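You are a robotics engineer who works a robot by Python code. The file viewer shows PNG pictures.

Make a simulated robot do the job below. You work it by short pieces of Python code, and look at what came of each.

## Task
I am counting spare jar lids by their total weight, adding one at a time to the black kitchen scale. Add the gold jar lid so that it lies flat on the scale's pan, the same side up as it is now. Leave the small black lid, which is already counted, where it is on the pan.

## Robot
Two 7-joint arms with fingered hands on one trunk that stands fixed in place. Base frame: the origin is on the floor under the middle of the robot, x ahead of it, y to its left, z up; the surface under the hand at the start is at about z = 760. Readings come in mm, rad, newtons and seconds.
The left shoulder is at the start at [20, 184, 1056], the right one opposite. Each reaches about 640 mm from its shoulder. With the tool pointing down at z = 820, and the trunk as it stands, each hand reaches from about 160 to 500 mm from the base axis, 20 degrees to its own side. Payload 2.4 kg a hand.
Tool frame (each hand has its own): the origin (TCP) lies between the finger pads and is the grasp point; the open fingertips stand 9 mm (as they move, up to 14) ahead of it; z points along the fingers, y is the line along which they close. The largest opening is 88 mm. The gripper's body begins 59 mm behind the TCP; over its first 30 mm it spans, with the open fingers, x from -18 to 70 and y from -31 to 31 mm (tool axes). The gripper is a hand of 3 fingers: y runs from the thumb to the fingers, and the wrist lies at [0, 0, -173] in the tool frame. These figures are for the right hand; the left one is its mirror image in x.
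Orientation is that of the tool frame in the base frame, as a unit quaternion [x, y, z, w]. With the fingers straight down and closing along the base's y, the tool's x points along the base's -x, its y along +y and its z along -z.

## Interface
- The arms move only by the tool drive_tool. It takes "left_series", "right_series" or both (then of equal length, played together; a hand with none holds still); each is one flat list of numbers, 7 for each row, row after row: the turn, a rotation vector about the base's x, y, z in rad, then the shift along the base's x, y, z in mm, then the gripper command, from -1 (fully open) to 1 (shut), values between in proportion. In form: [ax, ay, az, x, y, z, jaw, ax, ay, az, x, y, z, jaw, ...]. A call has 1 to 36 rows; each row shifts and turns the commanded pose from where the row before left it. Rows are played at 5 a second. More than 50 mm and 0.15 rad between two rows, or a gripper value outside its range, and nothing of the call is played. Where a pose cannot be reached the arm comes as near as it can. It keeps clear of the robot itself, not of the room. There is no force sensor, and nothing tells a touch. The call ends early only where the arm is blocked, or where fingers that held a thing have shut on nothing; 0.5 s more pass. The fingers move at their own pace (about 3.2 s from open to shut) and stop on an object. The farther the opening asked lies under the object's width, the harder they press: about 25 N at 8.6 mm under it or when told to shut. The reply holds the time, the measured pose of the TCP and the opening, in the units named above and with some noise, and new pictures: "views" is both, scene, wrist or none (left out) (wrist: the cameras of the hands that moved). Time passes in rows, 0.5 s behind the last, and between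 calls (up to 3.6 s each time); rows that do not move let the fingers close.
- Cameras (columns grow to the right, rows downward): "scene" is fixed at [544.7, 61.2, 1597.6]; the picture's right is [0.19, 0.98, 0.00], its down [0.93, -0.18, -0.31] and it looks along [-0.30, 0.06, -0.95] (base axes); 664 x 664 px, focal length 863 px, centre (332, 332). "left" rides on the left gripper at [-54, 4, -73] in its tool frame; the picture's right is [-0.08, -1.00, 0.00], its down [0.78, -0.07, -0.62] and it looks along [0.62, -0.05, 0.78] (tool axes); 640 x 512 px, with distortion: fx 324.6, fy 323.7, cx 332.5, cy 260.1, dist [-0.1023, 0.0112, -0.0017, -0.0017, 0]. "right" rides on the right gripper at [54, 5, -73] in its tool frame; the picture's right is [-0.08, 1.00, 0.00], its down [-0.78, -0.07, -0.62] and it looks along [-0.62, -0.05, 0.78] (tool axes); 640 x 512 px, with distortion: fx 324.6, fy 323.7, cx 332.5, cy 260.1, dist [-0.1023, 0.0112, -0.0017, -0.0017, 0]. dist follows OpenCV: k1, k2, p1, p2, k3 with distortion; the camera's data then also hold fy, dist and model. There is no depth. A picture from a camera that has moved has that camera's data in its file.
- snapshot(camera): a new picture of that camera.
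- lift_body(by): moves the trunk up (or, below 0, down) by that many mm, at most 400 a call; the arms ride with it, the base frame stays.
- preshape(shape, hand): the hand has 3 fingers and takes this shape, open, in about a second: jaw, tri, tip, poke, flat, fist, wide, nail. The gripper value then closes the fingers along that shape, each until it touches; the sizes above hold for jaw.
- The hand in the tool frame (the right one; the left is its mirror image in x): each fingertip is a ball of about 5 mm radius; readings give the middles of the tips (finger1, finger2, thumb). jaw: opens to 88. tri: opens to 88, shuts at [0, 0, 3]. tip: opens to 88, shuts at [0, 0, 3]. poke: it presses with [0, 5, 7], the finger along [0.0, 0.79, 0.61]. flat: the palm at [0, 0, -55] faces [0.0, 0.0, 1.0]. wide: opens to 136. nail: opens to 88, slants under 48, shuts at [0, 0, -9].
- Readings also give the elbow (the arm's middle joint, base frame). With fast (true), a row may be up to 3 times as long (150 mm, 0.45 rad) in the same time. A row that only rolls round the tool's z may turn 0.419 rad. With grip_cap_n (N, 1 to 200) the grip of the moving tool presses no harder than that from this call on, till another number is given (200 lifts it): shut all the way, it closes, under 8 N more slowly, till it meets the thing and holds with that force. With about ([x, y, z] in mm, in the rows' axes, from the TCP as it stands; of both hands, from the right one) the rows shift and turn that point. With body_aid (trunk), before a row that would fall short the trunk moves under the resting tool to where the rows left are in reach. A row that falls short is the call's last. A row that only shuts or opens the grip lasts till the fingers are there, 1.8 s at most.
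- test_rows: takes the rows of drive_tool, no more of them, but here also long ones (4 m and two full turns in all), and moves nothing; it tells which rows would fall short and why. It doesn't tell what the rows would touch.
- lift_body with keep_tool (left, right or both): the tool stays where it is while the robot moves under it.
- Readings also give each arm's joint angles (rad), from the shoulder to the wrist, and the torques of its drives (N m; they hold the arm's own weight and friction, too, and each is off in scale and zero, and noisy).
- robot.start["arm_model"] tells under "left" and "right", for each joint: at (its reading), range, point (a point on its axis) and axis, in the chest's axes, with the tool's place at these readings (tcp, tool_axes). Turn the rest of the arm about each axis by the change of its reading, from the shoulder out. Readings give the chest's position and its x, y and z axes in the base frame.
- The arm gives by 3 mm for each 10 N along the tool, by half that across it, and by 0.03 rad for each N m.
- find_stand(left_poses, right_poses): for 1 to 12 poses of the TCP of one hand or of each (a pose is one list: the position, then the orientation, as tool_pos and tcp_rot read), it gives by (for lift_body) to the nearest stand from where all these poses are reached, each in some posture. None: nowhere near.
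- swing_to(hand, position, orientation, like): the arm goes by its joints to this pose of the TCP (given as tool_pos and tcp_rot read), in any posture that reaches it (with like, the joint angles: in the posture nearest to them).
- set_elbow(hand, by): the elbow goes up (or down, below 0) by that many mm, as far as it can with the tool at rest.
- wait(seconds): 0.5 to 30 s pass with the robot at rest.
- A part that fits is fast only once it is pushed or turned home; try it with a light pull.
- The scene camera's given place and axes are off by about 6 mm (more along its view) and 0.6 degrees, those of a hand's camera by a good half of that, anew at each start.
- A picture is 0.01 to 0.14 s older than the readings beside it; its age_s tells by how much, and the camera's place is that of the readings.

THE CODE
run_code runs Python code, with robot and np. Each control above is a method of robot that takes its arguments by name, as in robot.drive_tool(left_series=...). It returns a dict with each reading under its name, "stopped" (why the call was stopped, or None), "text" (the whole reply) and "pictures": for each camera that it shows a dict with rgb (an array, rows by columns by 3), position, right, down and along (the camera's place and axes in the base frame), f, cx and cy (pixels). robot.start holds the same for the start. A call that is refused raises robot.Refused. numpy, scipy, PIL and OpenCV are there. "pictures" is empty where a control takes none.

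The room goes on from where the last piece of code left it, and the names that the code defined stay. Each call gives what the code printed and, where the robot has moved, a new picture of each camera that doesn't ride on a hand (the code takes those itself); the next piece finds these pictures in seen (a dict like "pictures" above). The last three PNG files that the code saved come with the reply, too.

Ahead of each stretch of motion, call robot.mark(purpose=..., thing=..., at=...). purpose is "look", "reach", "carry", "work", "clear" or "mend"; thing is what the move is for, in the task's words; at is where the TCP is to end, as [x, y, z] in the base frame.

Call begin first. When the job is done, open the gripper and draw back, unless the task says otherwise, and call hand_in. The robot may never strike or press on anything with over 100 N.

Request:
begin()

```text
The code runs in /workdir/runs/start0.
time_s: 0.0
left_tool_pos: [379.0, 275.3, 1043.0]
left_tcp_rot: [0.0, 1.0, 0.0, 0.001]
left_grip_width: 87.7
left_shape: jaw
left_fingertips: [[-7.5, 49.5, 3.2], [8.5, 48.9, 2.6], [0.1, -50.3, 2.8]]
left_joint angles: [2.574, 0.059, -0.323, 1.255, 0.127, -1.33, 1.236]
left_joint torques: [5.06, -0.84, -0.14, -1.73, -0.12, 0.06, -0.04]
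left_elbow: [167.5, 207.5, 1242.6]
right_tool_pos: [359.0, -60.1, 963.2]
right_tcp_rot: [0.0, 1.0, 0.001, 0.0]
right_grip_width: 88.1
right_shape: jaw
right_fingertips: [[7.4, 48.2, 4.5], [-8.9, 49.1, 4.8], [0.1, -50.0, 3.5]]
right_joint angles: [2.435, 0.04, 0.585, 1.522, -0.457, -1.061, -0.89]
right_joint torques: [5.97, 1.74, 1.4, -1.84, 0.08, -0.03, 0.03]
right_elbow: [192.1, -180.0, 1222.7]
trunk travel left (down, up): [-269.0, 561.0]
chest position: [-0.5, 0.9, 1056.1]
chest axes: [[1.0, -0.0002, -0.0003], [0.0002, 1.0, -0.0001], [0.0003, 0.0001, 1.0]]
at 0 s; pictures: scene
```

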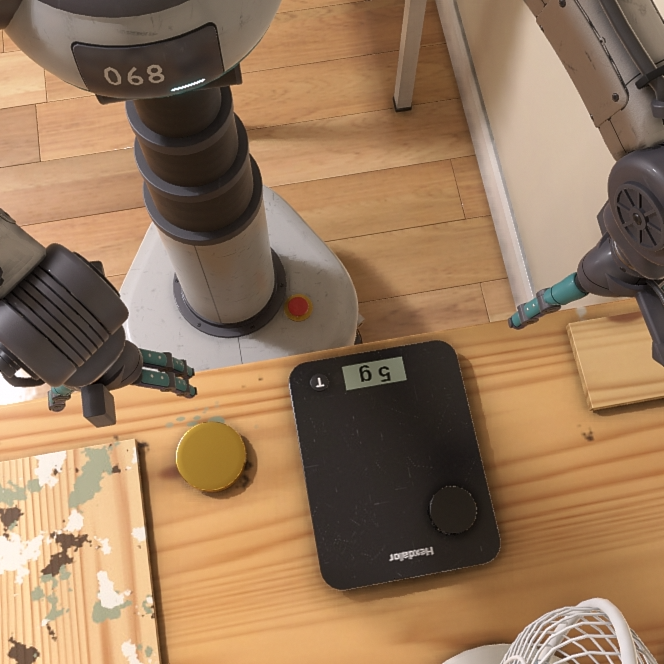

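```python
from PIL import Image
import cv2
print(robot.start.keys())
r=robot.snapshot(camera="scene"); P=r['pictures']['scene']
print({k:v for k,v in P.items() if k!='rgb'})
S0=P
im=Image.fromarray(P['rgb']).crop((150,310,530,620)).resize((1330,1085),Image.LANCZOS); im.save('a.png')
r=robot.snapshot(camera="right"); P=r['pictures']['right']; R0=P
print({k:v for k,v in P.items() if k!='rgb'})
Image.fromarray(P['rgb']).resize((1280,1024),Image.LANCZOS).save('b.png')
r=robot.snapshot(camera="left"); P=r['pictures']['left']; L0=P
print({k:v for k,v in P.items() if k!='rgb'})
Image.fromarray(P['rgb']).resize((1280,1024),Image.LANCZOS).save('c.png')
print(r['text'])
print(robot.start['arm_model'])
```

```text
dict_keys(['stopped', 'text', 'time_s', 'left_tool_pos', 'left_tcp_rot', 'left_grip_width', 'left_shape', 'left_fingertips', 'left_joint angles', 'left_joint torques', 'left_elbow', 'right_tool_pos', 'right_tcp_rot', 'right_grip_width', 'right_shape', 'right_fingertips', 'right_joint angles', 'right_joint torques', 'right_elbow', 'trunk travel left (down, up)', 'chest position', 'chest axes', 'pictures', 'arm_model'])
{'position': array([ 544.7,   61.2, 1597.6]), 'right': array([0.1867, 0.9824, 0.    ]), 'down': array([ 0.9339, -0.1774, -0.3104]), 'along': array([-0.3049,  0.0579, -0.9506]), 'f': 863.3, 'cx': 332.0, 'cy': 332.0, 'age_s': 0.074}
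{'position': array([ 307.3,  -54.4, 1036.3]), 'right': array([ 8.370e-02,  9.965e-01, -3.000e-04]), 'down': array([ 0.7797, -0.0653,  0.6228]), 'along': array([ 0.6206, -0.0524, -0.7824]), 'f': 324.6, 'cx': 332.5, 'cy': 260.1, 'fy': 323.7, 'dist': array([-0.1023,  0.0112, -0.0017, -0.0017,  0.    ]), 'model': 'radial', 'age_s': 0.04}
{'position': array([ 433.1,  280.4, 1114.7]), 'right': array([ 0.083 , -0.9965, -0.    ]), 'down': array([-0.7805, -0.065 ,  0.6217]), 'along': array([-0.6196, -0.0516, -0.7832]), 'f': 324.6, 'cx': 332.5, 'cy': 260.1, 'fy': 323.7, 'dist': array([-0.1023,  0.0112, -0.0017, -0.0017,  0.    ]), 'model': 'radial', 'age_s': 0.037}
taken
{'left': {'at': [2.57401, 0.05899, -0.32236, 1.25472, 0.12706, -1.33046, 1.23604], 'range': [[-1.15192, 2.96706], [-0.40143, 2.56563], [-2.56563, 2.56563], [0.03491, 2.51327], [-2.86234, 2.86234], [-2.00713, 2.00713], [-3.00197, 3.00197]], 'point': [[19.7, 123.1, 0.2], [19.7, 184.3, 0.2], [58.2, 188.5, 60.7], [168.7, 206.6, 187.9], [240.5, 228.1, 196.3], [378.2, 276.0, 160.6], [378.2, 276.0, 105.6]], 'axis': [[0.0, -1.0, -0.0001], [-0.8433, 0.0, 0.5374], [-0.5365, -0.0589, -0.8419], [-0.2972, 0.9468, 0.1231], [-0.9175, -0.3189, 0.2377], [0.3283, -0.9446, 0.0], [-0.0003, -0.0001, 1.0]], 'slides': [False, False, False, False, False, False, False], 'tcp': [378.3, 276.0, -12.5], 'tool_axes': [[-1.0, 0.0002, -0.0003], [0.0002, 1.0, 0.0001], [0.0003, 0.0001, -1.0]]}, 'right': {'at': [2.43491, 0.04049, 0.58503, 1.52158, -0.45675, -1.06168, -0.89047], 'range': [[-1.15192, 2.96706], [-0.40143, 2.56563], [-2.56563, 2.56563], [0.03491, 2.51327], [-2.86234, 2.86234], [-2.00713, 2.00713], [-3.00197, 3.00197]], 'point': [[19.7, -123.2, 0.2], [19.7, -184.4, 0.2], [66.2, -187.3, 54.8], [191.8, -179.6, 168.3], [256.0, -142.6, 154.5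], [358.1, -60.1, 81.6], [358.2, -60.1, 26.6]], 'axis': [[0.0, -1.0, -0.0001], [0.7607, 0.0, -0.6491], [0.6485, -0.0405, 0.7601], [-0.3982, 0.833, 0.3841], [0.6798, 0.5491, -0.4861], [0.629, -0.7774, 0.0014], [0.0021, -0.0001, -1.0]], 'slides': [False, False, False, False, False, False, False], 'tcp': [358.4, -60.1, -91.5], 'tool_axes': [[-1.0, 0.0001, -0.0021], [0.0001, 1.0, -0.0001], [0.0021, -0.0001, -1.0]]}}
at 0 s; pictures: a.png, b.png, c.png
```

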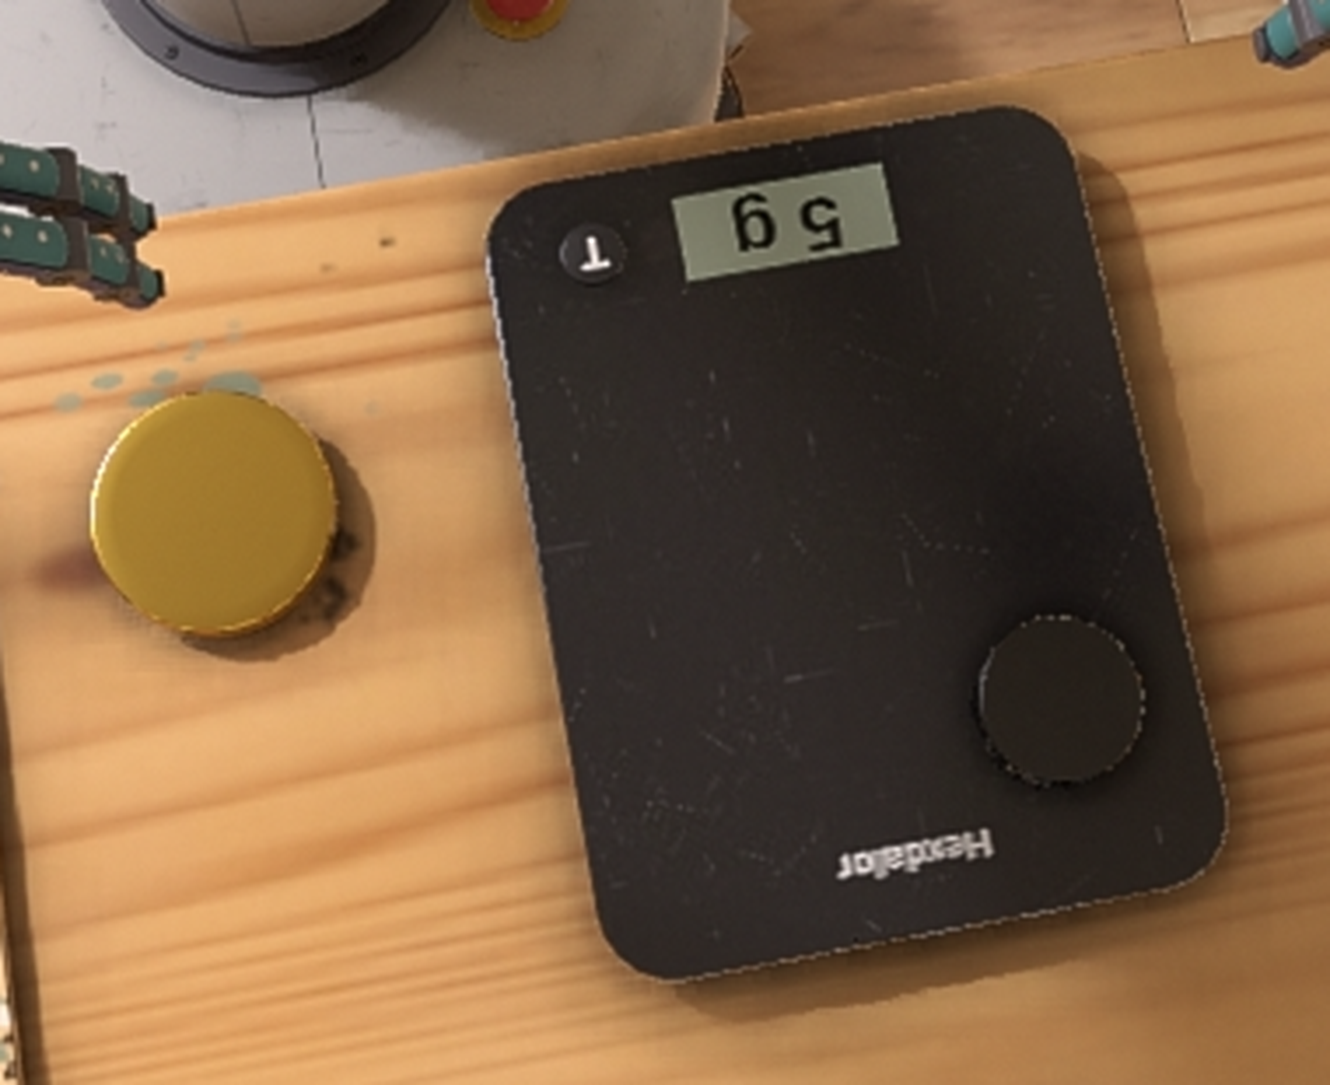

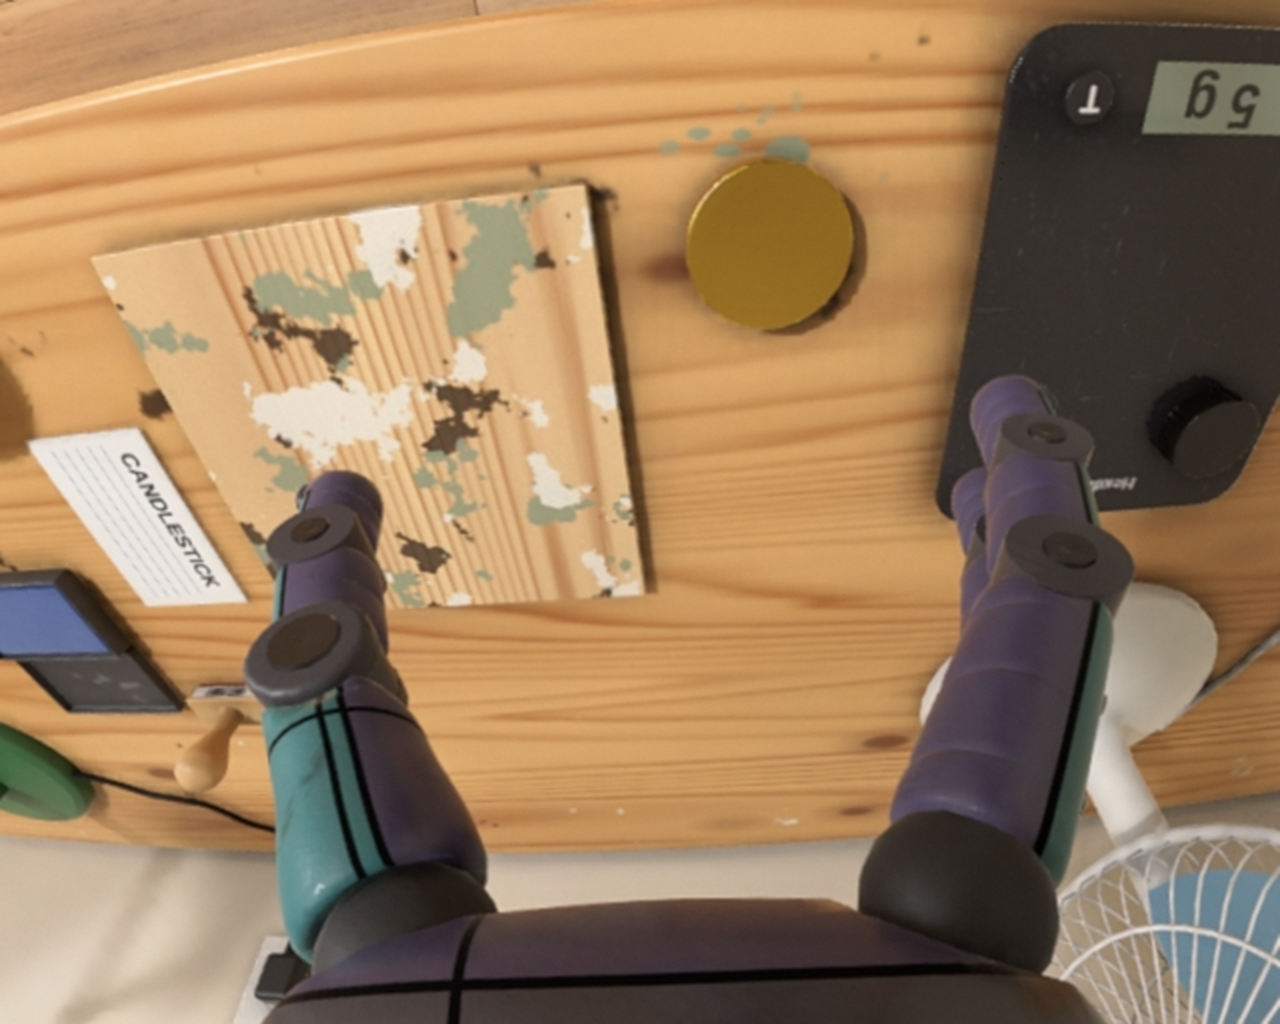

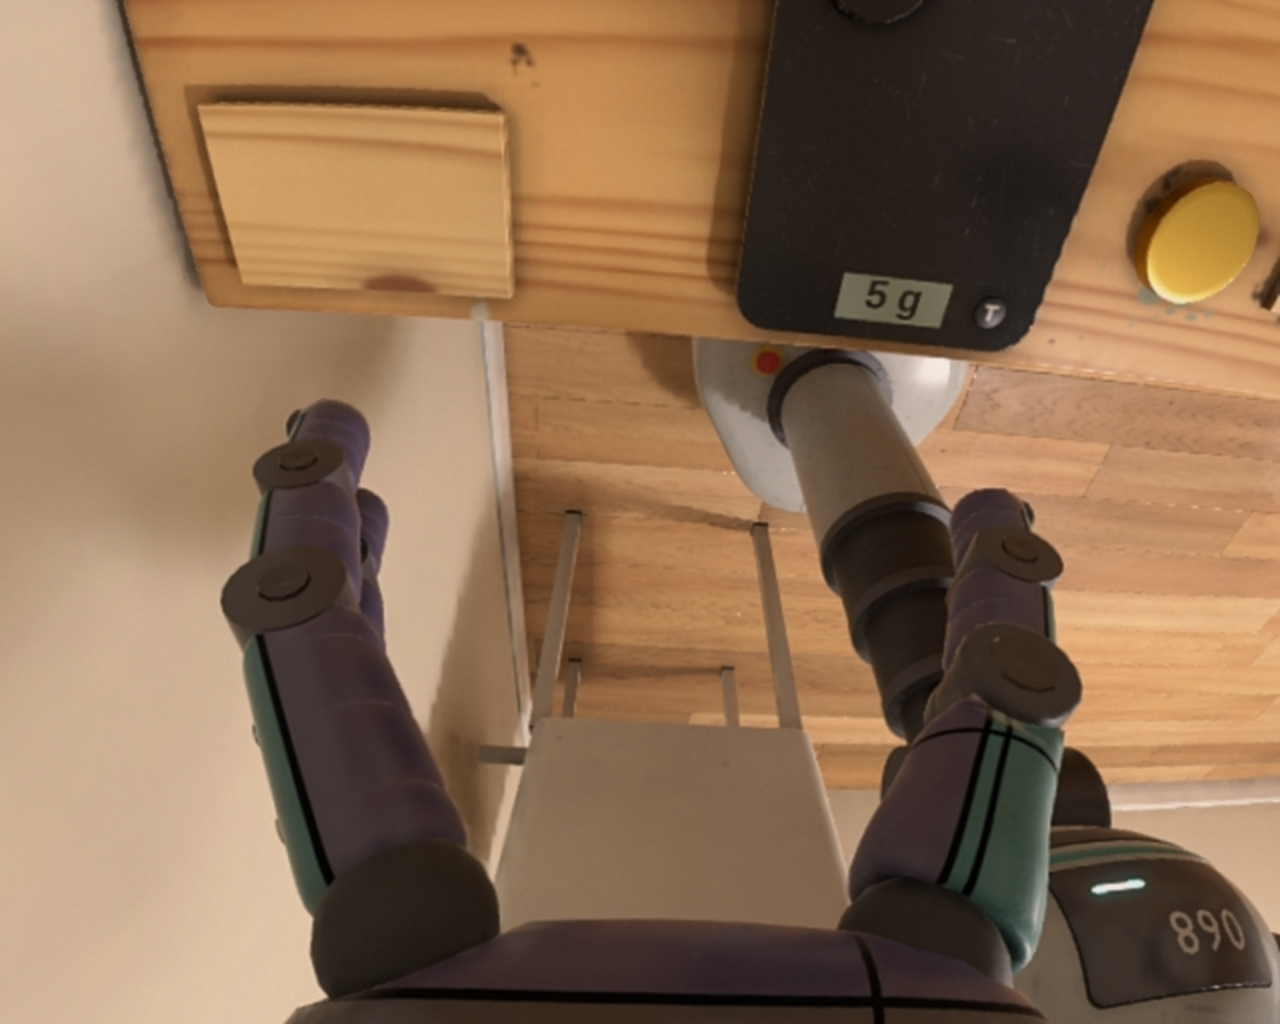

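```python
def ray(P,u,v):
    if 'dist' in P:
        K=np.array([[P['f'],0,P['cx']],[0,P['fy'],P['cy']],[0,0,1]])
        x,y=cv2.undistortPointsIter(np.array([[[u,v]]],float),K,np.array(P['dist']),None,None,(3,100,1e-9))[0,0]
    else:
        x,y=(u-P['cx'])/P['f'],(v-P['cy'])/P['f']
    d=P['along']+x*P['right']+y*P['down']; return np.array(P['position'],float),d/np.linalg.norm(d)
def onz(P,u,v,z):
    o,d=ray(P,u,v); return o+d*(z-o[2])/d[2]
def tri(*obs):
    A=np.zeros((3,3));b=np.zeros(3);rs=[ray(*o) for o in obs]
    for o,d in rs:
        M=np.eye(3)-np.outer(d,d);A+=M;b+=M@o
    p=np.linalg.solve(A,b)
    return p.round(1),[round(float(np.linalg.norm(np.cross(p-o,d))),1) for o,d in rs]
def proj(P,X):
    X=np.atleast_2d(X)-P['position']; c=np.stack([X@P['right'],X@P['down'],X@P['along']],1)
    K=np.array([[P['f'],0,P['cx']],[0,P.get('fy',P['f']),P['cy']],[0,0,1]])
    return cv2.projectPoints(c,np.zeros(3),np.zeros(3),K,np.array(P.get('dist',np.zeros(5))))[0][:,0]
def crop(P,box,s,name):
    Image.fromarray(P['rgb']).crop(box).resize(((box[2]-box[0])*s,(box[3]-box[1])*s),Image.BICUBIC).save(name)
s=lambda u,v:(S0,150+u/3.5-.5,310+v/3.5-.5)
rr=lambda u,v:(R0,u/2-.5,v/2-.5)
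ll=lambda u,v:(L0,u/2-.5,v/2-.5)
for n,o in dict(T=(s(594,254),rr(1090,98),ll(991,313)),lid=(s(213,511),rr(769,245),ll(1202,242)),d1=(s(671,197),rr(1158,62),ll(941,328)),d2=(s(687,281),rr(1142,133),ll(953,284)),spot=(s(387,241),rr(923,40),ll(1052,342)),blue=(s(106,381),rr(698,133),ll(1192,317))).items():
    print(n,tri(*o),tri(o[0],o[1]),tri(o[1],o[2]),tri(o[0],o[2]))
print('black',tri(s(1062,699),rr(1215,436)))
print('board corner',tri((S0,135,439),rr(585,184)))
print('spot2',tri((S0,588,434),ll(521,54)))
crop(S0,(165,410,265,505),10,'a.png');crop(R0,(330,65,445,180),9,'b.png');crop(L0,(550,70,640,170),10,'c.png')
```

```text
T (array([329.8,  92.6, 780.9]), [3.7, 2.6, 4.2]) (array([332.1,  89.3, 788.1]), [0.8, 0.8]) (array([329.5,  94.8, 781.4]), [2.8, 2.8]) (array([325.8,  89.7, 770.5]), [2.4, 2.4])
lid (array([380. , -22.3, 768.9]), [4.7, 3.5, 3.2]) (array([380.7, -23.3, 778.6]), [3.0, 3.0]) (array([379.9, -18.9, 770.4]), [1.9, 1.9]) (array([377.2, -28.2, 758.2]), [0.8, 0.8])
d1 (array([317.8, 116.9, 779.6]), [3.5, 2.8, 4.2]) (array([320.2, 113. , 786.9]), [0.2, 0.2]) (array([317.7, 119.2, 779.8]), [3.0, 3.0]) (array([313.1, 114.4, 768.4]), [2.2, 2.2])
d2 (array([341.8, 117.3, 778.4]), [4.2, 2.7, 4.4]) (array([343.8, 113.3, 786.1]), [1.0, 1.0]) (array([341.6, 120. , 778.8]), [2.7, 2.7]) (array([337.2, 114.3, 764.8]), [2.2, 2.2])
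spot (array([310.6,  36.2, 760.4]), [4.0, 3.6, 4.4]) (array([314. ,  33. , 773.5]), [0.5, 0.5]) (array([310.8,  38.8, 761. ]), [3.3, 3.3]) (array([305.7,  32.1, 749.5]), [2.0, 2.0])
blue (array([336.9, -47.5, 760.8]), [4.7, 4.2, 3.9]) (array([339.4, -47.8, 777.2]), [2.4, 2.4]) (array([337.4, -43.9, 762.5]), [3.0, 3.0]) (array([332.5, -53.7, 750.1]), [1.1, 1.1])
black (array([473.5, 189.4, 792.2]), [2.7, 2.7])
board corner (array([352.4, -91.3, 778.5]), [3.4, 3.4])
spot2 (array([419.8, 354.8, 713.8]), [0.3, 0.3])
at 0 s; pictures: a.png, b.png, c.png
```

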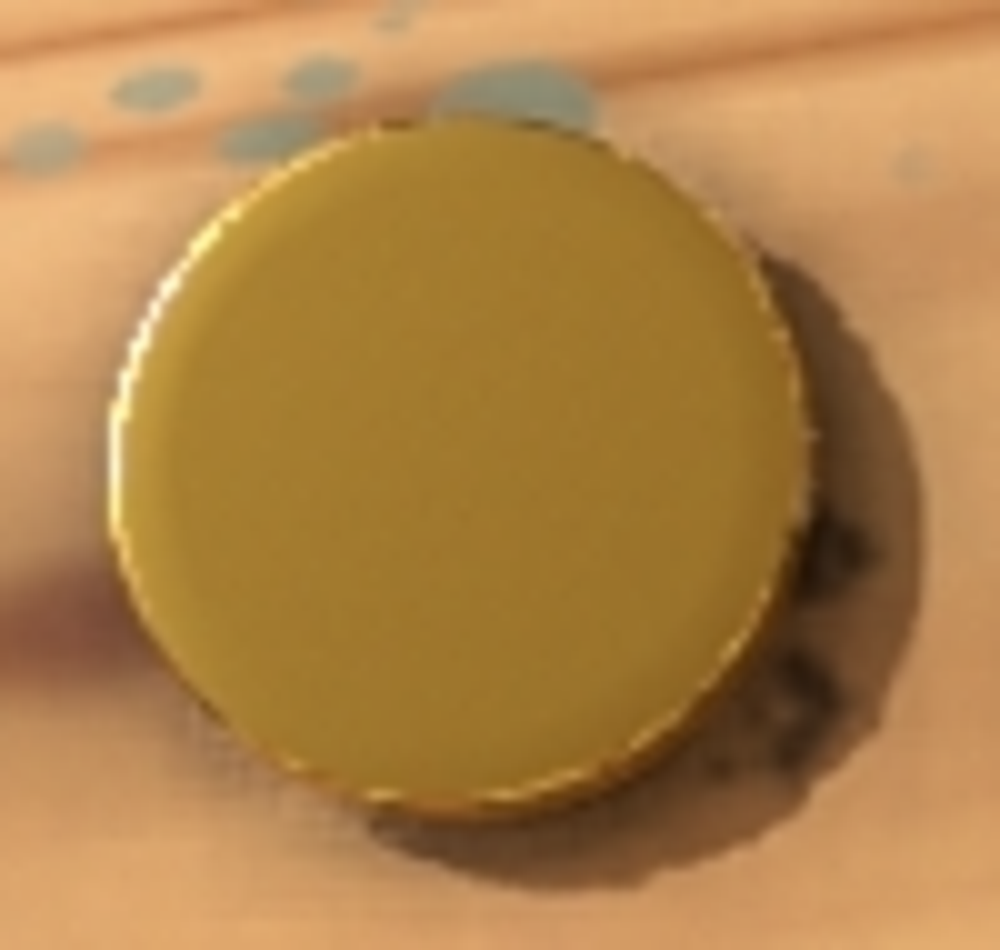

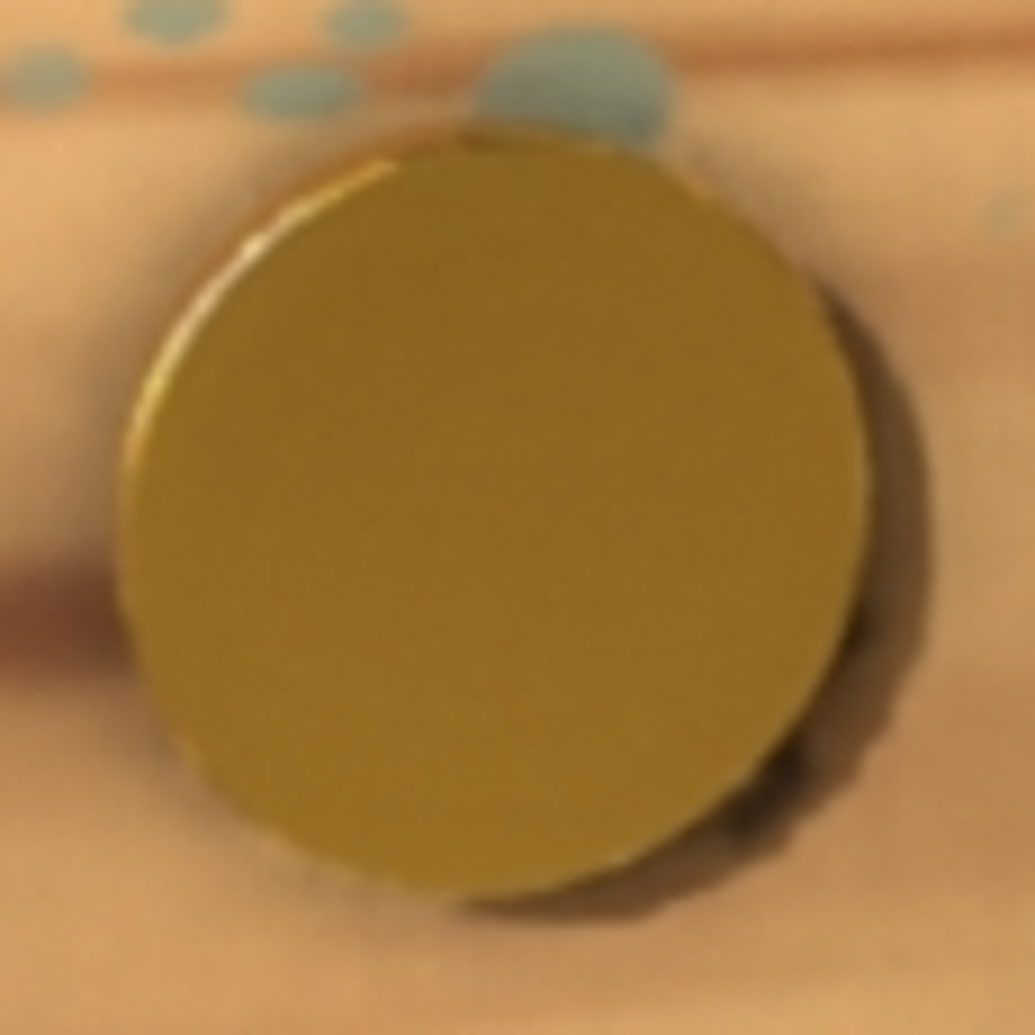

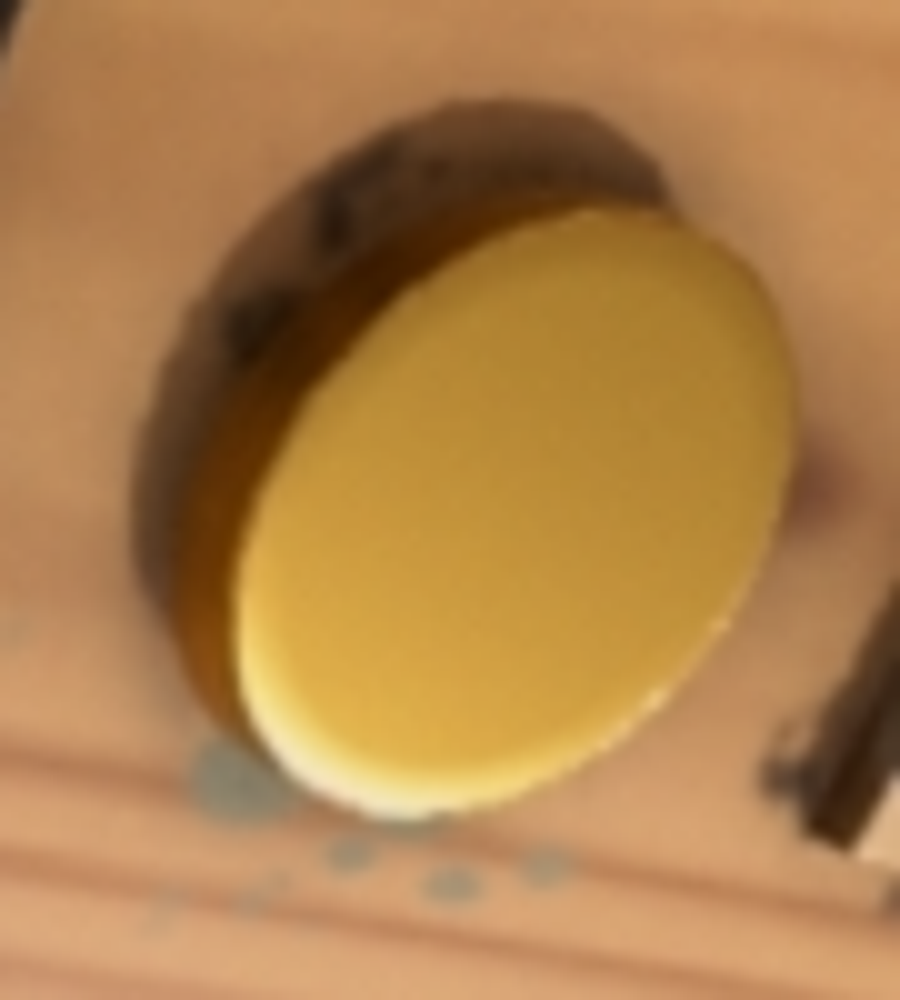

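```python
from scipy.optimize import least_squares
def circ(P,pts,z):
    X=np.array([onz(P,u,v,z)[:2] for u,v in pts])
    f=least_squares(lambda p:np.linalg.norm(X-p[:2],axis=1)-p[2],[*X.mean(0),30]);return f.x.round(1),np.abs(f.fun).max().round(1)
c=lambda pts,o,k:[(o[0]+u/k-.5,o[1]+v/k-.5) for u,v in pts]
topL=c([(600,208),(700,235),(775,310),(798,410),(780,520),(725,628),(655,705),(540,780),(410,820),(300,780),(243,690),(240,570),(285,440),(370,325),(480,240)],(550,70),10)
botL=c([(520,188),(420,222),(320,290),(240,380),(185,490),(170,600),(195,690)],(550,70),10)
topR=c([(500,145),(660,165),(790,265),(865,440),(845,640),(740,790),(600,868),(450,897),(280,835),(160,690),(125,500),(180,330),(300,205)],(330,65),9)
topS=c([(460,120),(630,160),(760,280),(810,440),(770,600),(630,755),(460,805),(290,765),(160,640),(110,460),(160,290),(300,160)],(165,410),10)
for z in(768,772,776):print(z,circ(L0,topL,z),circ(R0,topR,z),circ(S0,topS,z))
cc=circ(L0,topL,772)[0]
for z in (756,758,760,762):print(z,[round(np.linalg.norm(onz(L0,u,v,z)[:2]-cc[:2])-cc[2],1) for u,v in botL])
for p in [(487,240),(600,930),(1075,150),(1226,820),(540,183),(1000,104),(680,980),(1170,888)]:print(p,onz(*s(*p),780).round())
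print('black',onz(*s(1062,699),793),'board',onz(R0,292,92,772),onz(R0,322,297,772))
q=[0,1,0,0]
print(robot.find_stand(right_poses=[[380,-20,773]+q,[410,135,793]+q])['text'])
print(robot.find_stand(left_poses=[[380,-20,773]+q,[410,135,793]+q])['text'])
print(robot.test_rows(left_series=[0,0,0,0,-100,-60,-1, 0,0,0,1,-195,-133,-1, 0,0,0,0,0,-77,-1, 0,0,0,0,0,60,-1, 0,0,0,30,155,0,-1, 0,0,0,0,0,-40,-1],right_series=[0,0,0,-20,-150,0,-1, 0,0,0,-5,-30,0,-1]+[0,0,0,0,0,0,-1]*4)['text'])
```

```text
768 (array([376.5, -21.7,  33.3]), np.float64(0.7)) (array([384.5, -18.6,  33.4]), np.float64(0.5)) (array([379.6, -27. ,  33.4]), np.float64(0.5))
772 (array([377.1, -18.2,  33. ]), np.float64(0.7)) (array([383.3, -19.2,  32.9]), np.float64(0.5)) (array([380.4, -26.6,  33.3]), np.float64(0.5))
776 (array([377.8, -14.7,  32.6]), np.float64(0.7)) (array([382.2, -19.7,  32.4]), np.float64(0.5)) (array([381.2, -26.2,  33.1]), np.float64(0.5))
756 [np.float64(-1.1), np.float64(-2.7), np.float64(-3.4), np.float64(-3.4), np.float64(-2.9), np.float64(-2.2), np.float64(-1.3)]
758 [np.float64(-0.7), np.float64(-1.7), np.float64(-2.1), np.float64(-1.9), np.float64(-1.4), np.float64(-1.1), np.float64(-0.7)]
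760 [np.float64(-0.2), np.float64(-0.7), np.float64(-0.7), np.float64(-0.3), np.float64(-0.0), np.float64(-0.0), np.float64(-0.2)]
762 [np.float64(0.4), np.float64(0.4), np.float64(0.7), np.float64(1.2), np.float64(1.4), np.float64(1.1), np.float64(0.5)]
(487, 240) [321.  60. 780.]
(600, 930) [510.  58. 780.]
(1075, 150) [326. 228. 780.]
(1226, 820) [513. 225. 780.]
(540, 183) [308.  78. 780.]
(1000, 104) [309. 210. 780.]
(680, 980) [526.  76. 780.]
(1170, 888) [527. 206. 780.]
black [475.65545979 187.40166356 793.        ] board [353.29038592 -88.75686728 772.        ] [569.9967677  -88.63287481 772.        ]
by: None
by: None
every row is in reach
left fingertips at the last pose, as now bent (base frame): [[418.0, 185.0, 790.0], [402.0, 185.0, 790.0], [410.0, 86.0, 790.0]]
right fingertips at the last pose, as now bent (base frame): [[326.0, -191.0, 960.0], [342.0, -191.0, 960.0], [334.0, -290.0, 961.0]]
at 0 s; pictures: scene
```

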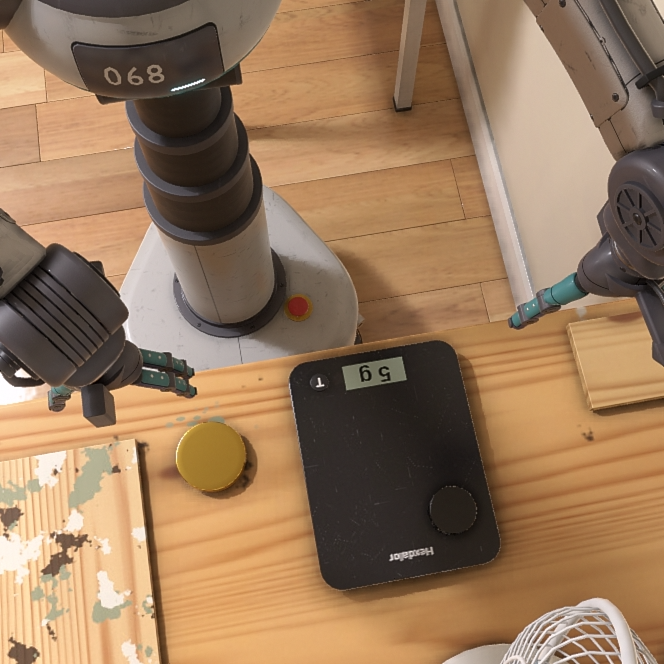

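```python
print(robot.test_rows(right_series=[0,0,0,21,40,-113,-1, 0,0,0,0,0,-77,-1, 0,0,0,0,0,50,-1, 0,0,0,20,135,0,-1, 0,0,0,0,0,-30,-1])['text'])
def smooth(n): 
    t=np.linspace(0,1,n+1); return t*t*(3-2*t)
def rows(pts,jaw):
    d=np.diff(np.array(pts,float),axis=0); j=np.broadcast_to(jaw,len(d))
    return [float(x) for k in range(len(d)) for x in (0,0,0,*d[k],j[k])]
def bez(ctrl,t):
    c=np.array(ctrl,float)[None].repeat(len(t),0)
    while c.shape[1]>1:c=c[:,:-1]*(1-t[:,None,None])+c[:,1:]*t[:,None,None]
    return c[:,0]
n=15
Lp=bez([[379,275.5,1043],[380,20,985],[380,-20,850]],smooth(n))
tR=np.r_[smooth(9),np.ones(n-9)]
Rp=bez([[359,-60,963],[335,-230,963]],tR)
print(np.linalg.norm(np.diff(Lp,axis=0),axis=1).max(),(Lp-Rp)[:,1].round())
print(robot.test_rows(left_series=rows(Lp,-1),right_series=rows(Rp,-1))['text'])
```

```text
right hand would fall short: row 4, 5 (row 4: joint 2 at its end (1 is at the shoulder); short by 39.0 mm and 0.0 rad; no clear posture reaches the last pose from here; it does with the tool turned by [0.367, -0.367, 0.0] rad about the base axes; with body_aid the robot looks for a place from which the rows are in reach)
right fingertips at the last pose, as now bent (base frame): [[392.0, 164.0, 790.0], [408.0, 164.0, 790.0], [400.0, 65.0, 791.0]]
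38.28757976574647 [336. 335. 333. 329. 323. 317. 308. 298. 284. 265. 245. 231. 221. 214.
 211. 210.]
every row is in reach
left fingertips at the last pose, as now bent (base frame): [[387.0, 29.0, 847.0], [371.0, 29.0, 847.0], [379.0, -70.0, 847.0]]
right fingertips at the last pose, as now bent (base frame): [[327.0, -181.0, 960.0], [343.0, -181.0, 960.0], [335.0, -280.0, 961.0]]
at 0 s; pictures: scene
```

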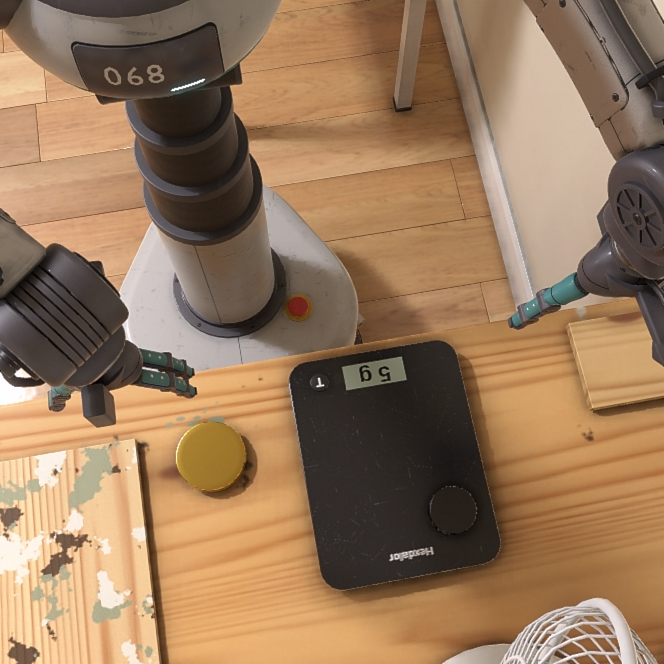

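```python
Lp=bez([[379,275.5,1043],[380,20,985],[381,-20,835]],smooth(n))
robot.mark(purpose="reach",thing="gold jar lid",at=[380,-20,835])
r=robot.drive_tool(left_series=rows(Lp,-1),right_series=rows(Rp,-1),views="both")
print(r['text'],r['stopped'])
L1=robot.snapshot(camera='left')['pictures']['left'];R1=robot.snapshot(camera='right')['pictures']['right']
print({k:v for k,v in L1.items() if k!='rgb'})
Image.fromarray(L1['rgb']).resize((1280,1024),Image.LANCZOS).save('a.png')
Image.fromarray(R1['rgb']).resize((1280,1024),Image.LANCZOS).save('b.png')
r1=r
```

```text
time_s: 3.6
left_tool_pos: [380.2, -20.6, 834.4]
left_tcp_rot: [0.0, 1.0, 0.0, 0.001]
left_grip_width: 87.7
left_shape: jaw
left_fingertips: [[-7.5, 49.5, 3.2], [8.5, 48.9, 2.6], [0.1, -50.3, 2.8]]
left_joint angles: [1.972, -0.295, 0.506, 1.117, -0.454, -0.916, 2.328]
left_joint torques: [6.23, 1.86, 1.15, -1.0, -0.09, 0.0, -0.07]
left_elbow: [238.0, 99.5, 1123.8]
right_tool_pos: [335.3, -229.9, 963.4]
right_tcp_rot: [0.0, 1.0, 0.001, 0.0]
right_grip_width: 88.1
right_shape: jaw
right_fingertips: [[7.4, 48.2, 4.5], [-8.9, 49.1, 4.8], [0.1, -50.0, 3.5]]
right_joint angles: [2.642, 0.499, 0.271, 1.792, -0.67, -1.033, -1.171]
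right_joint torques: [5.15, -1.18, 1.79, -1.55, 0.08, -0.09, -0.01]
right_elbow: [144.5, -292.4, 1233.1]
left joints allow a turn about the tool's z of: [5.585, -0.698]
right joints allow a turn about the tool's z of: [5.236, -2.094]
trunk travel left (down, up): [-269.0, 561.0]
chest position: [-0.1, 0.7, 1056.2]
chest axes: [[1.0, 0.0, -0.0003], [0.0, 1.0, 0.0001], [0.0003, -0.0001, 1.0]] None
{'position': array([435.5, -15.6, 907. ]), 'right': array([ 0.0844, -0.9964, -0.0017]), 'down': array([-0.7801, -0.0671,  0.622 ]), 'along': array([-0.6199, -0.0512, -0.783 ]), 'f': 324.6, 'cx': 332.5, 'cy': 260.1, 'fy': 323.7, 'dist': array([-0.1023,  0.0112, -0.0017, -0.0017,  0.    ]), 'model': 'radial', 'age_s': 0.042}
at 4 s; pictures: scene, a.png, b.png
```

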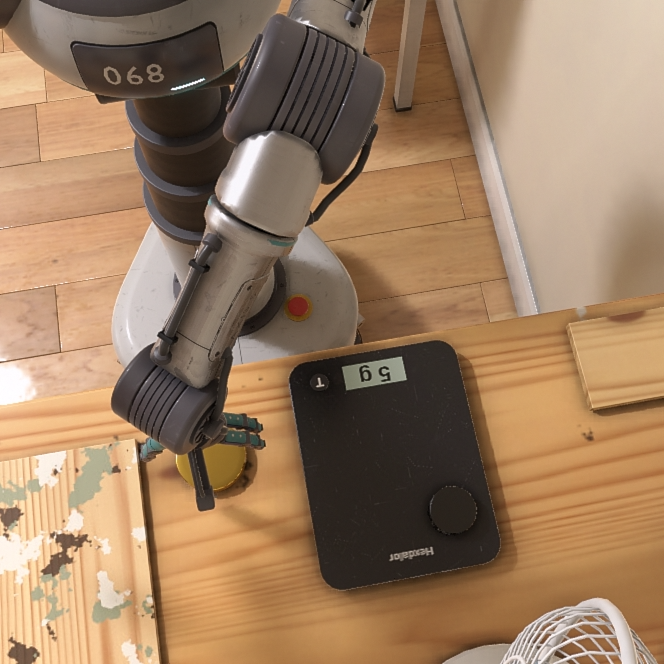

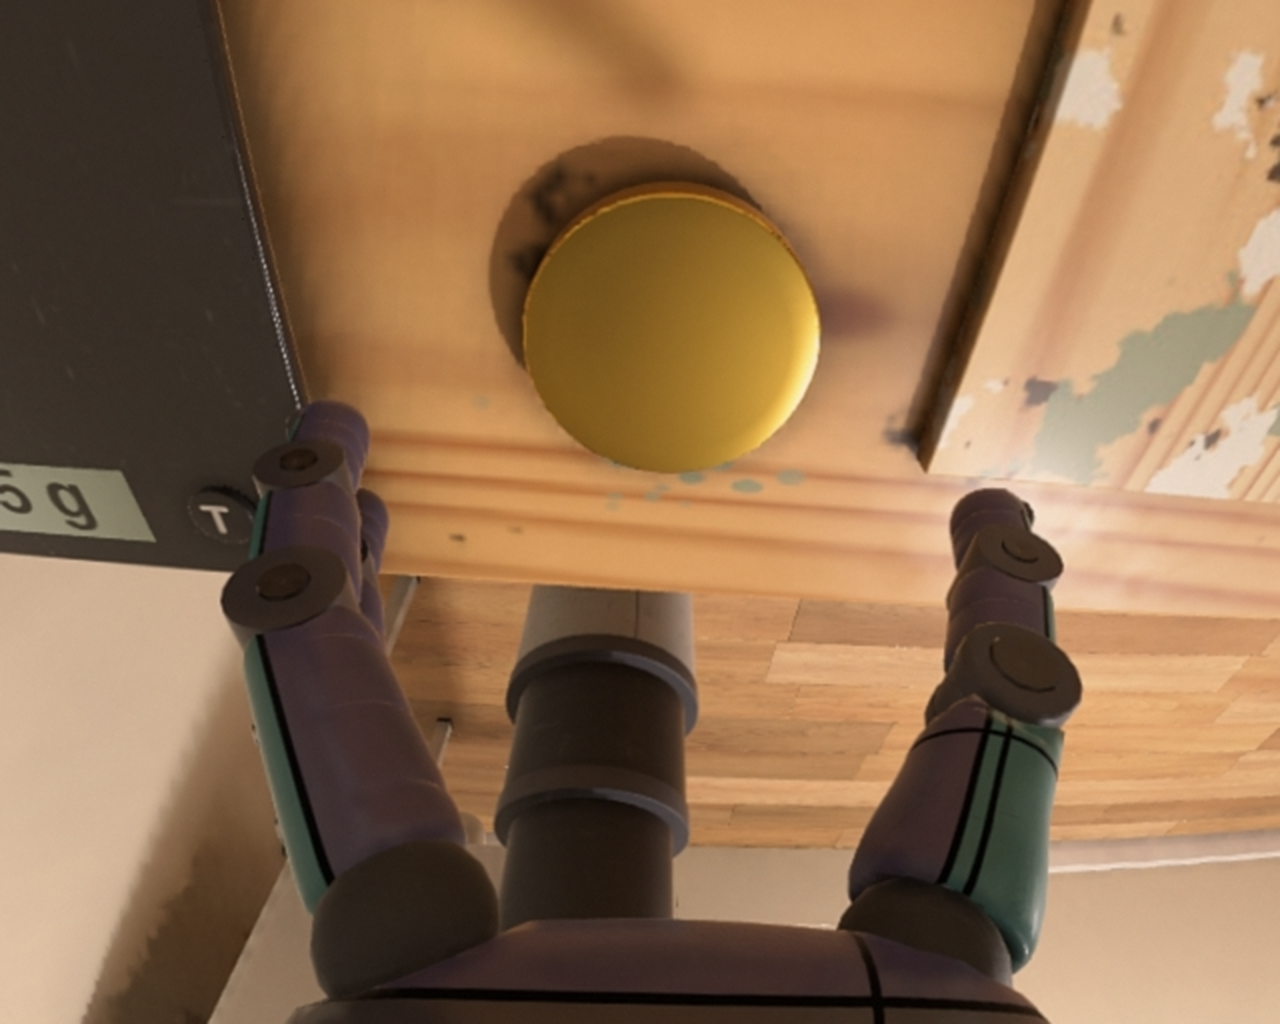

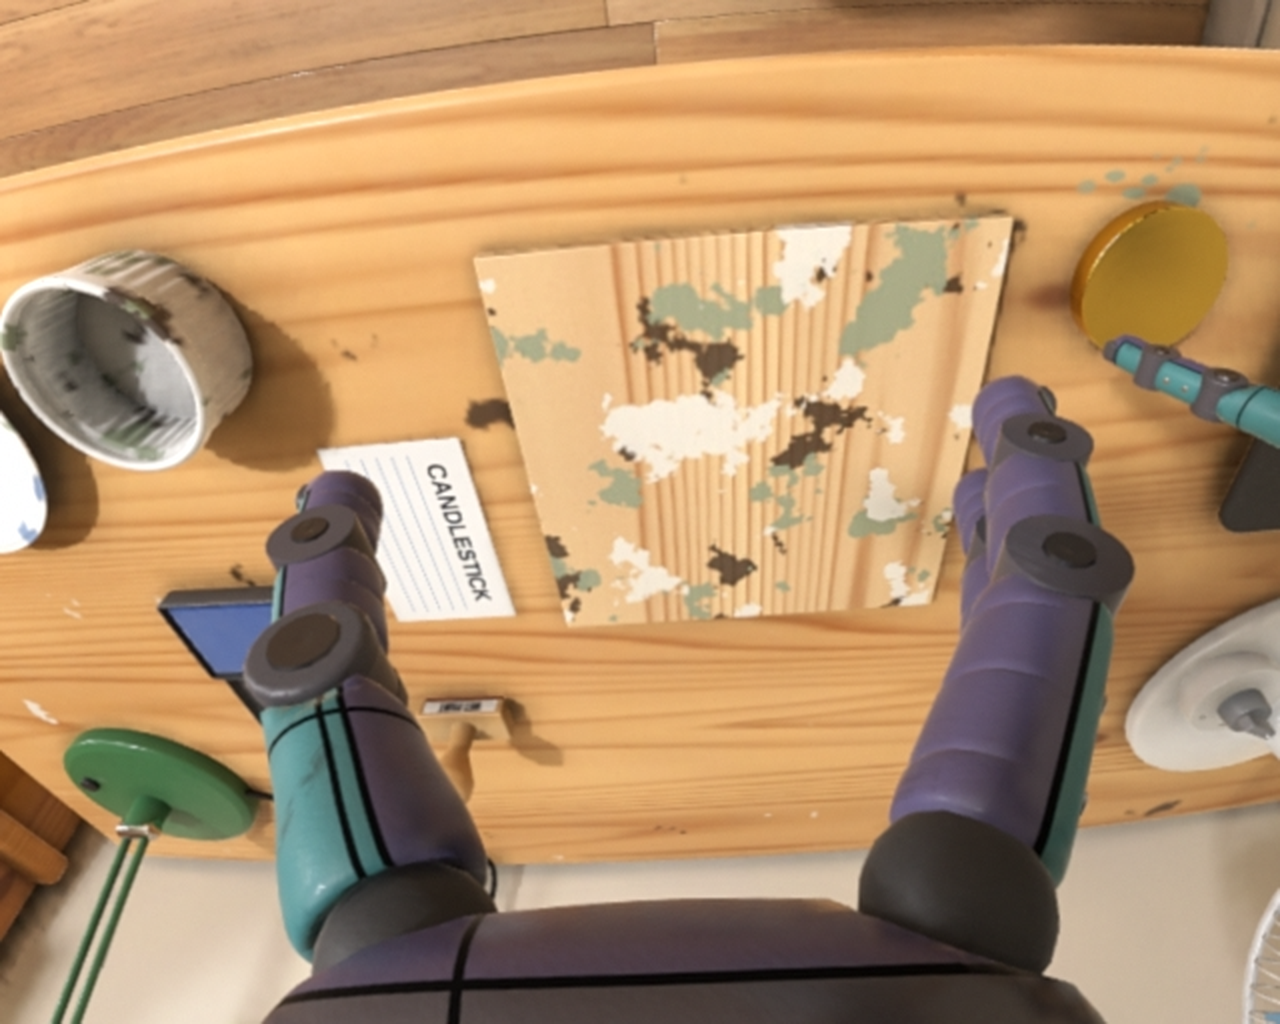

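```python
from scipy.spatial.transform import Rotation as Ro
S1=seen['scene']
l1=lambda u,v:(L1,u/2-.5,v/2-.5); r1_=lambda u,v:(R1,u/2-.5,v/2-.5)
topL1=c([(670,194),(740,208),(795,260),(820,335),(800,405),(750,452),(670,472),(590,450),(540,395),(524,330),(545,262),(600,211)],(0,0),2)
for z in(768,770,772,774):print(z,circ(L1,topL1,z),circ(L0,topL,z))
obs=dict(T=[s(594,254),rr(1090,98),ll(991,313),l1(215,518)],
 d1=[s(671,197),rr(1158,62),ll(941,328),l1(156,542)],
 d2=[s(687,281),rr(1142,133),ll(953,284),l1(120,470)],
 spot=[s(387,241),rr(923,40),ll(1052,342),l1(458,538),r1_(1272,120)],
 blue=[(S0,165+15.5-.5,410+8.8-.5),rr(698,133),(L0,550+45.3-.5,70+88.6-.5),l1(747,486),r1_(1116,175)],
 blue2=[(S0,165+4.7-.5,410+14.8-.5),rr(669,147),(L0,550+54.7-.5,70+86.8-.5),l1(790,477),r1_(1087,186)],
 bc=[(S0,135,439),rr(585,184),l1(928,472),r1_(1013,217)])
for k,o in obs.items():print(k,tri(*o),tri(*[x for x in o if x[0] is L0 or x[0] is L1]) if k!='bc' else '')
tips=np.array(r1['left_tool_pos'])+Ro.from_quat(r1['left_tcp_rot']).apply(r1['left_fingertips'])
print(tips,proj(L1,tips)*2,proj(R1,tips)*2,proj(S1,tips))
def adj(P,p):
    Q=dict(P);R=Ro.from_rotvec(p[3:]);Q['position']=P['position']+p[:3]
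    for k in('right','down','along'):Q[k]=R.apply(P[k])
    return Q
cams=[S0,R0,R1,L0,L1];grp=[0,1,1,2,2]
idx=lambda P:[i for i,Q in enumerate(cams) if Q is P][0]
names=list(obs)
def mk(x):
    g=x[:18].reshape(3,6);e=x[18:48].reshape(5,6)
    return [adj(P,g[grp[i]]+e[i]) for i,P in enumerate(cams)],g,e
def res(x):
    C,g,e=mk(x);lid=x[48:52];X=x[52:].reshape(-1,3);o=[]
    o+=list((g/np.array([[5,5,8,.008,.008,.008],[2.5]*3+[.005]*3,[2.5]*3+[.005]*3])).ravel())
    o+=list((e/np.array([.7]*3+[.002]*3)).ravel())
    for k,Xk in zip(names,X):
        for P,u,v in obs[k]:o+=list((proj(C[idx(P)],Xk)[0]-[u,v])/.7)
    for i,pts in((0,topS),(1,topR),(3,topL),(4,topL1)):
        o+=[(np.linalg.norm(onz(C[i],u,v,lid[2])[:2]-lid[:2])-lid[3])/.8 for u,v in pts]
    o+=[(X[3,2]-X[4,2])/.2,(X[5,2]-X[4,2])/.2,(X[1,2]-X[2,2])/.2]
    return np.array(o)
x0=np.r_[np.zeros(48),380,-20,772,33,np.array([tri(*obs[k])[0] for k in names]).ravel()]
f=least_squares(res,x0,x_scale='jac');sd=np.sqrt(np.diag(np.linalg.inv(f.jac.T@f.jac)))
np.set_printoptions(suppress=True)
print(f.cost,f.x[:18].reshape(3,6).round(4),'lid',f.x[48:52].round(1),sd[48:52].round(1));print(dict(zip(names,f.x[52:].reshape(-1,3).round(1))))
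im=cv2.resize(L1['rgb'],None,fx=2,fy=2,interpolation=cv2.INTER_CUBIC)
g=np.random.randn(600,3);g/=np.linalg.norm(g,axis=1)[:,None]
for t in tips:
    for u,v in proj(L1,t+5*g):im[int(2*v+1),int(2*u+1)]=(255,255,0)
Image.fromarray(im).save('a.png')
im=cv2.resize(R1['rgb'][140:240,520:640],None,fx=10,fy=10,interpolation=cv2.INTER_CUBIC)
for u,v in proj(R1,tips[2]+5*g):cv2.circle(im,(int((u-520+.5)*10),int((v-140+.5)*10)),1,(255,0,0))
Image.fromarray(im).save('b.png')
```

```text
768 (array([375. , -21.9,  33.6]), np.float64(0.5)) (array([376.5, -21.7,  33.3]), np.float64(0.7))
770 (array([375.9, -21.8,  33.1]), np.float64(0.5)) (array([376.8, -20. ,  33.1]), np.float64(0.7))
772 (array([376.8, -21.7,  32.6]), np.float64(0.5)) (array([377.1, -18.2,  33. ]), np.float64(0.7))
774 (array([377.6, -21.6,  32.1]), np.float64(0.5)) (array([377.4, -16.5,  32.8]), np.float64(0.7))
T (array([329.4,  92.3, 781.9]), [3.6, 2.8, 4.2, 1.8]) (array([325.8,  94.3, 779.4]), [0.4, 0.4])
d1 (array([317.2, 116.3, 779.7]), [3.2, 3.5, 4.2, 2.2]) (array([313.2, 118.2, 776.9]), [0.6, 0.6])
d2 (array([341.1, 116.8, 778.9]), [4.0, 3.3, 4.4, 2.5]) (array([337.3, 119.1, 776. ]), [0.8, 0.8])
spot (array([311. ,  34.2, 757.1]), [2.4, 5.3, 5.6, 5.0, 10.4]) (array([305.9,  37. , 757.6]), [0.5, 0.5])
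blue (array([336.9, -46.4, 762.7]), [5.3, 3.5, 4.7, 1.3, 0.7]) (array([332.6, -46.7, 757.6]), [0.7, 0.7])
blue2 (array([340.9, -57.7, 762.7]), [5.2, 3.6, 4.6, 1.5, 0.8]) (array([336.6, -58.3, 757.6]), [0.6, 0.6])
bc (array([351.4, -91.4, 772.6]), [4.4, 3.1, 2.1, 0.8]) 
[[387.70638499  28.9        831.21500638]
 [371.70521699  28.3        831.78300522]
 [380.10560019 -70.9        831.5998056 ]] [[314.28268761 426.84695986]
 [341.98476998 520.14859809]
 [995.86988498 520.0586586 ]] [[1347.92965265  353.92789736]
 [1367.57155596  314.874892  ]
 [1121.52838937  343.6312624 ]] [[263.96099816 440.11785815]
 [260.37219462 422.87862271]
 [152.20952308 452.40144387]]
199.7264309788042 [[-3.249   2.9538 -8.8203  0.0086 -0.0002  0.0017]
 [-0.7183 -5.206  -0.0273  0.0312  0.0077  0.0024]
 [ 1.5309  4.4676  0.8894 -0.0007 -0.0052 -0.0054]] lid [379.4 -15.4 773.   32.7] [1.9 1.9 2.1 0.2]
{'T': array([329.7,  99. , 781.7]), 'd1': array([317.4, 123.1, 779.3]), 'd2': array([341.4, 123.3, 779.3]), 'spot': array([311.7,  41.1, 761.3]), 'blue': array([336.2, -39.5, 761.7]), 'blue2': array([340.3, -50.9, 761.9]), 'bc': array([350. , -84.3, 770. ])}
at 4 s; pictures: a.png, b.png
```

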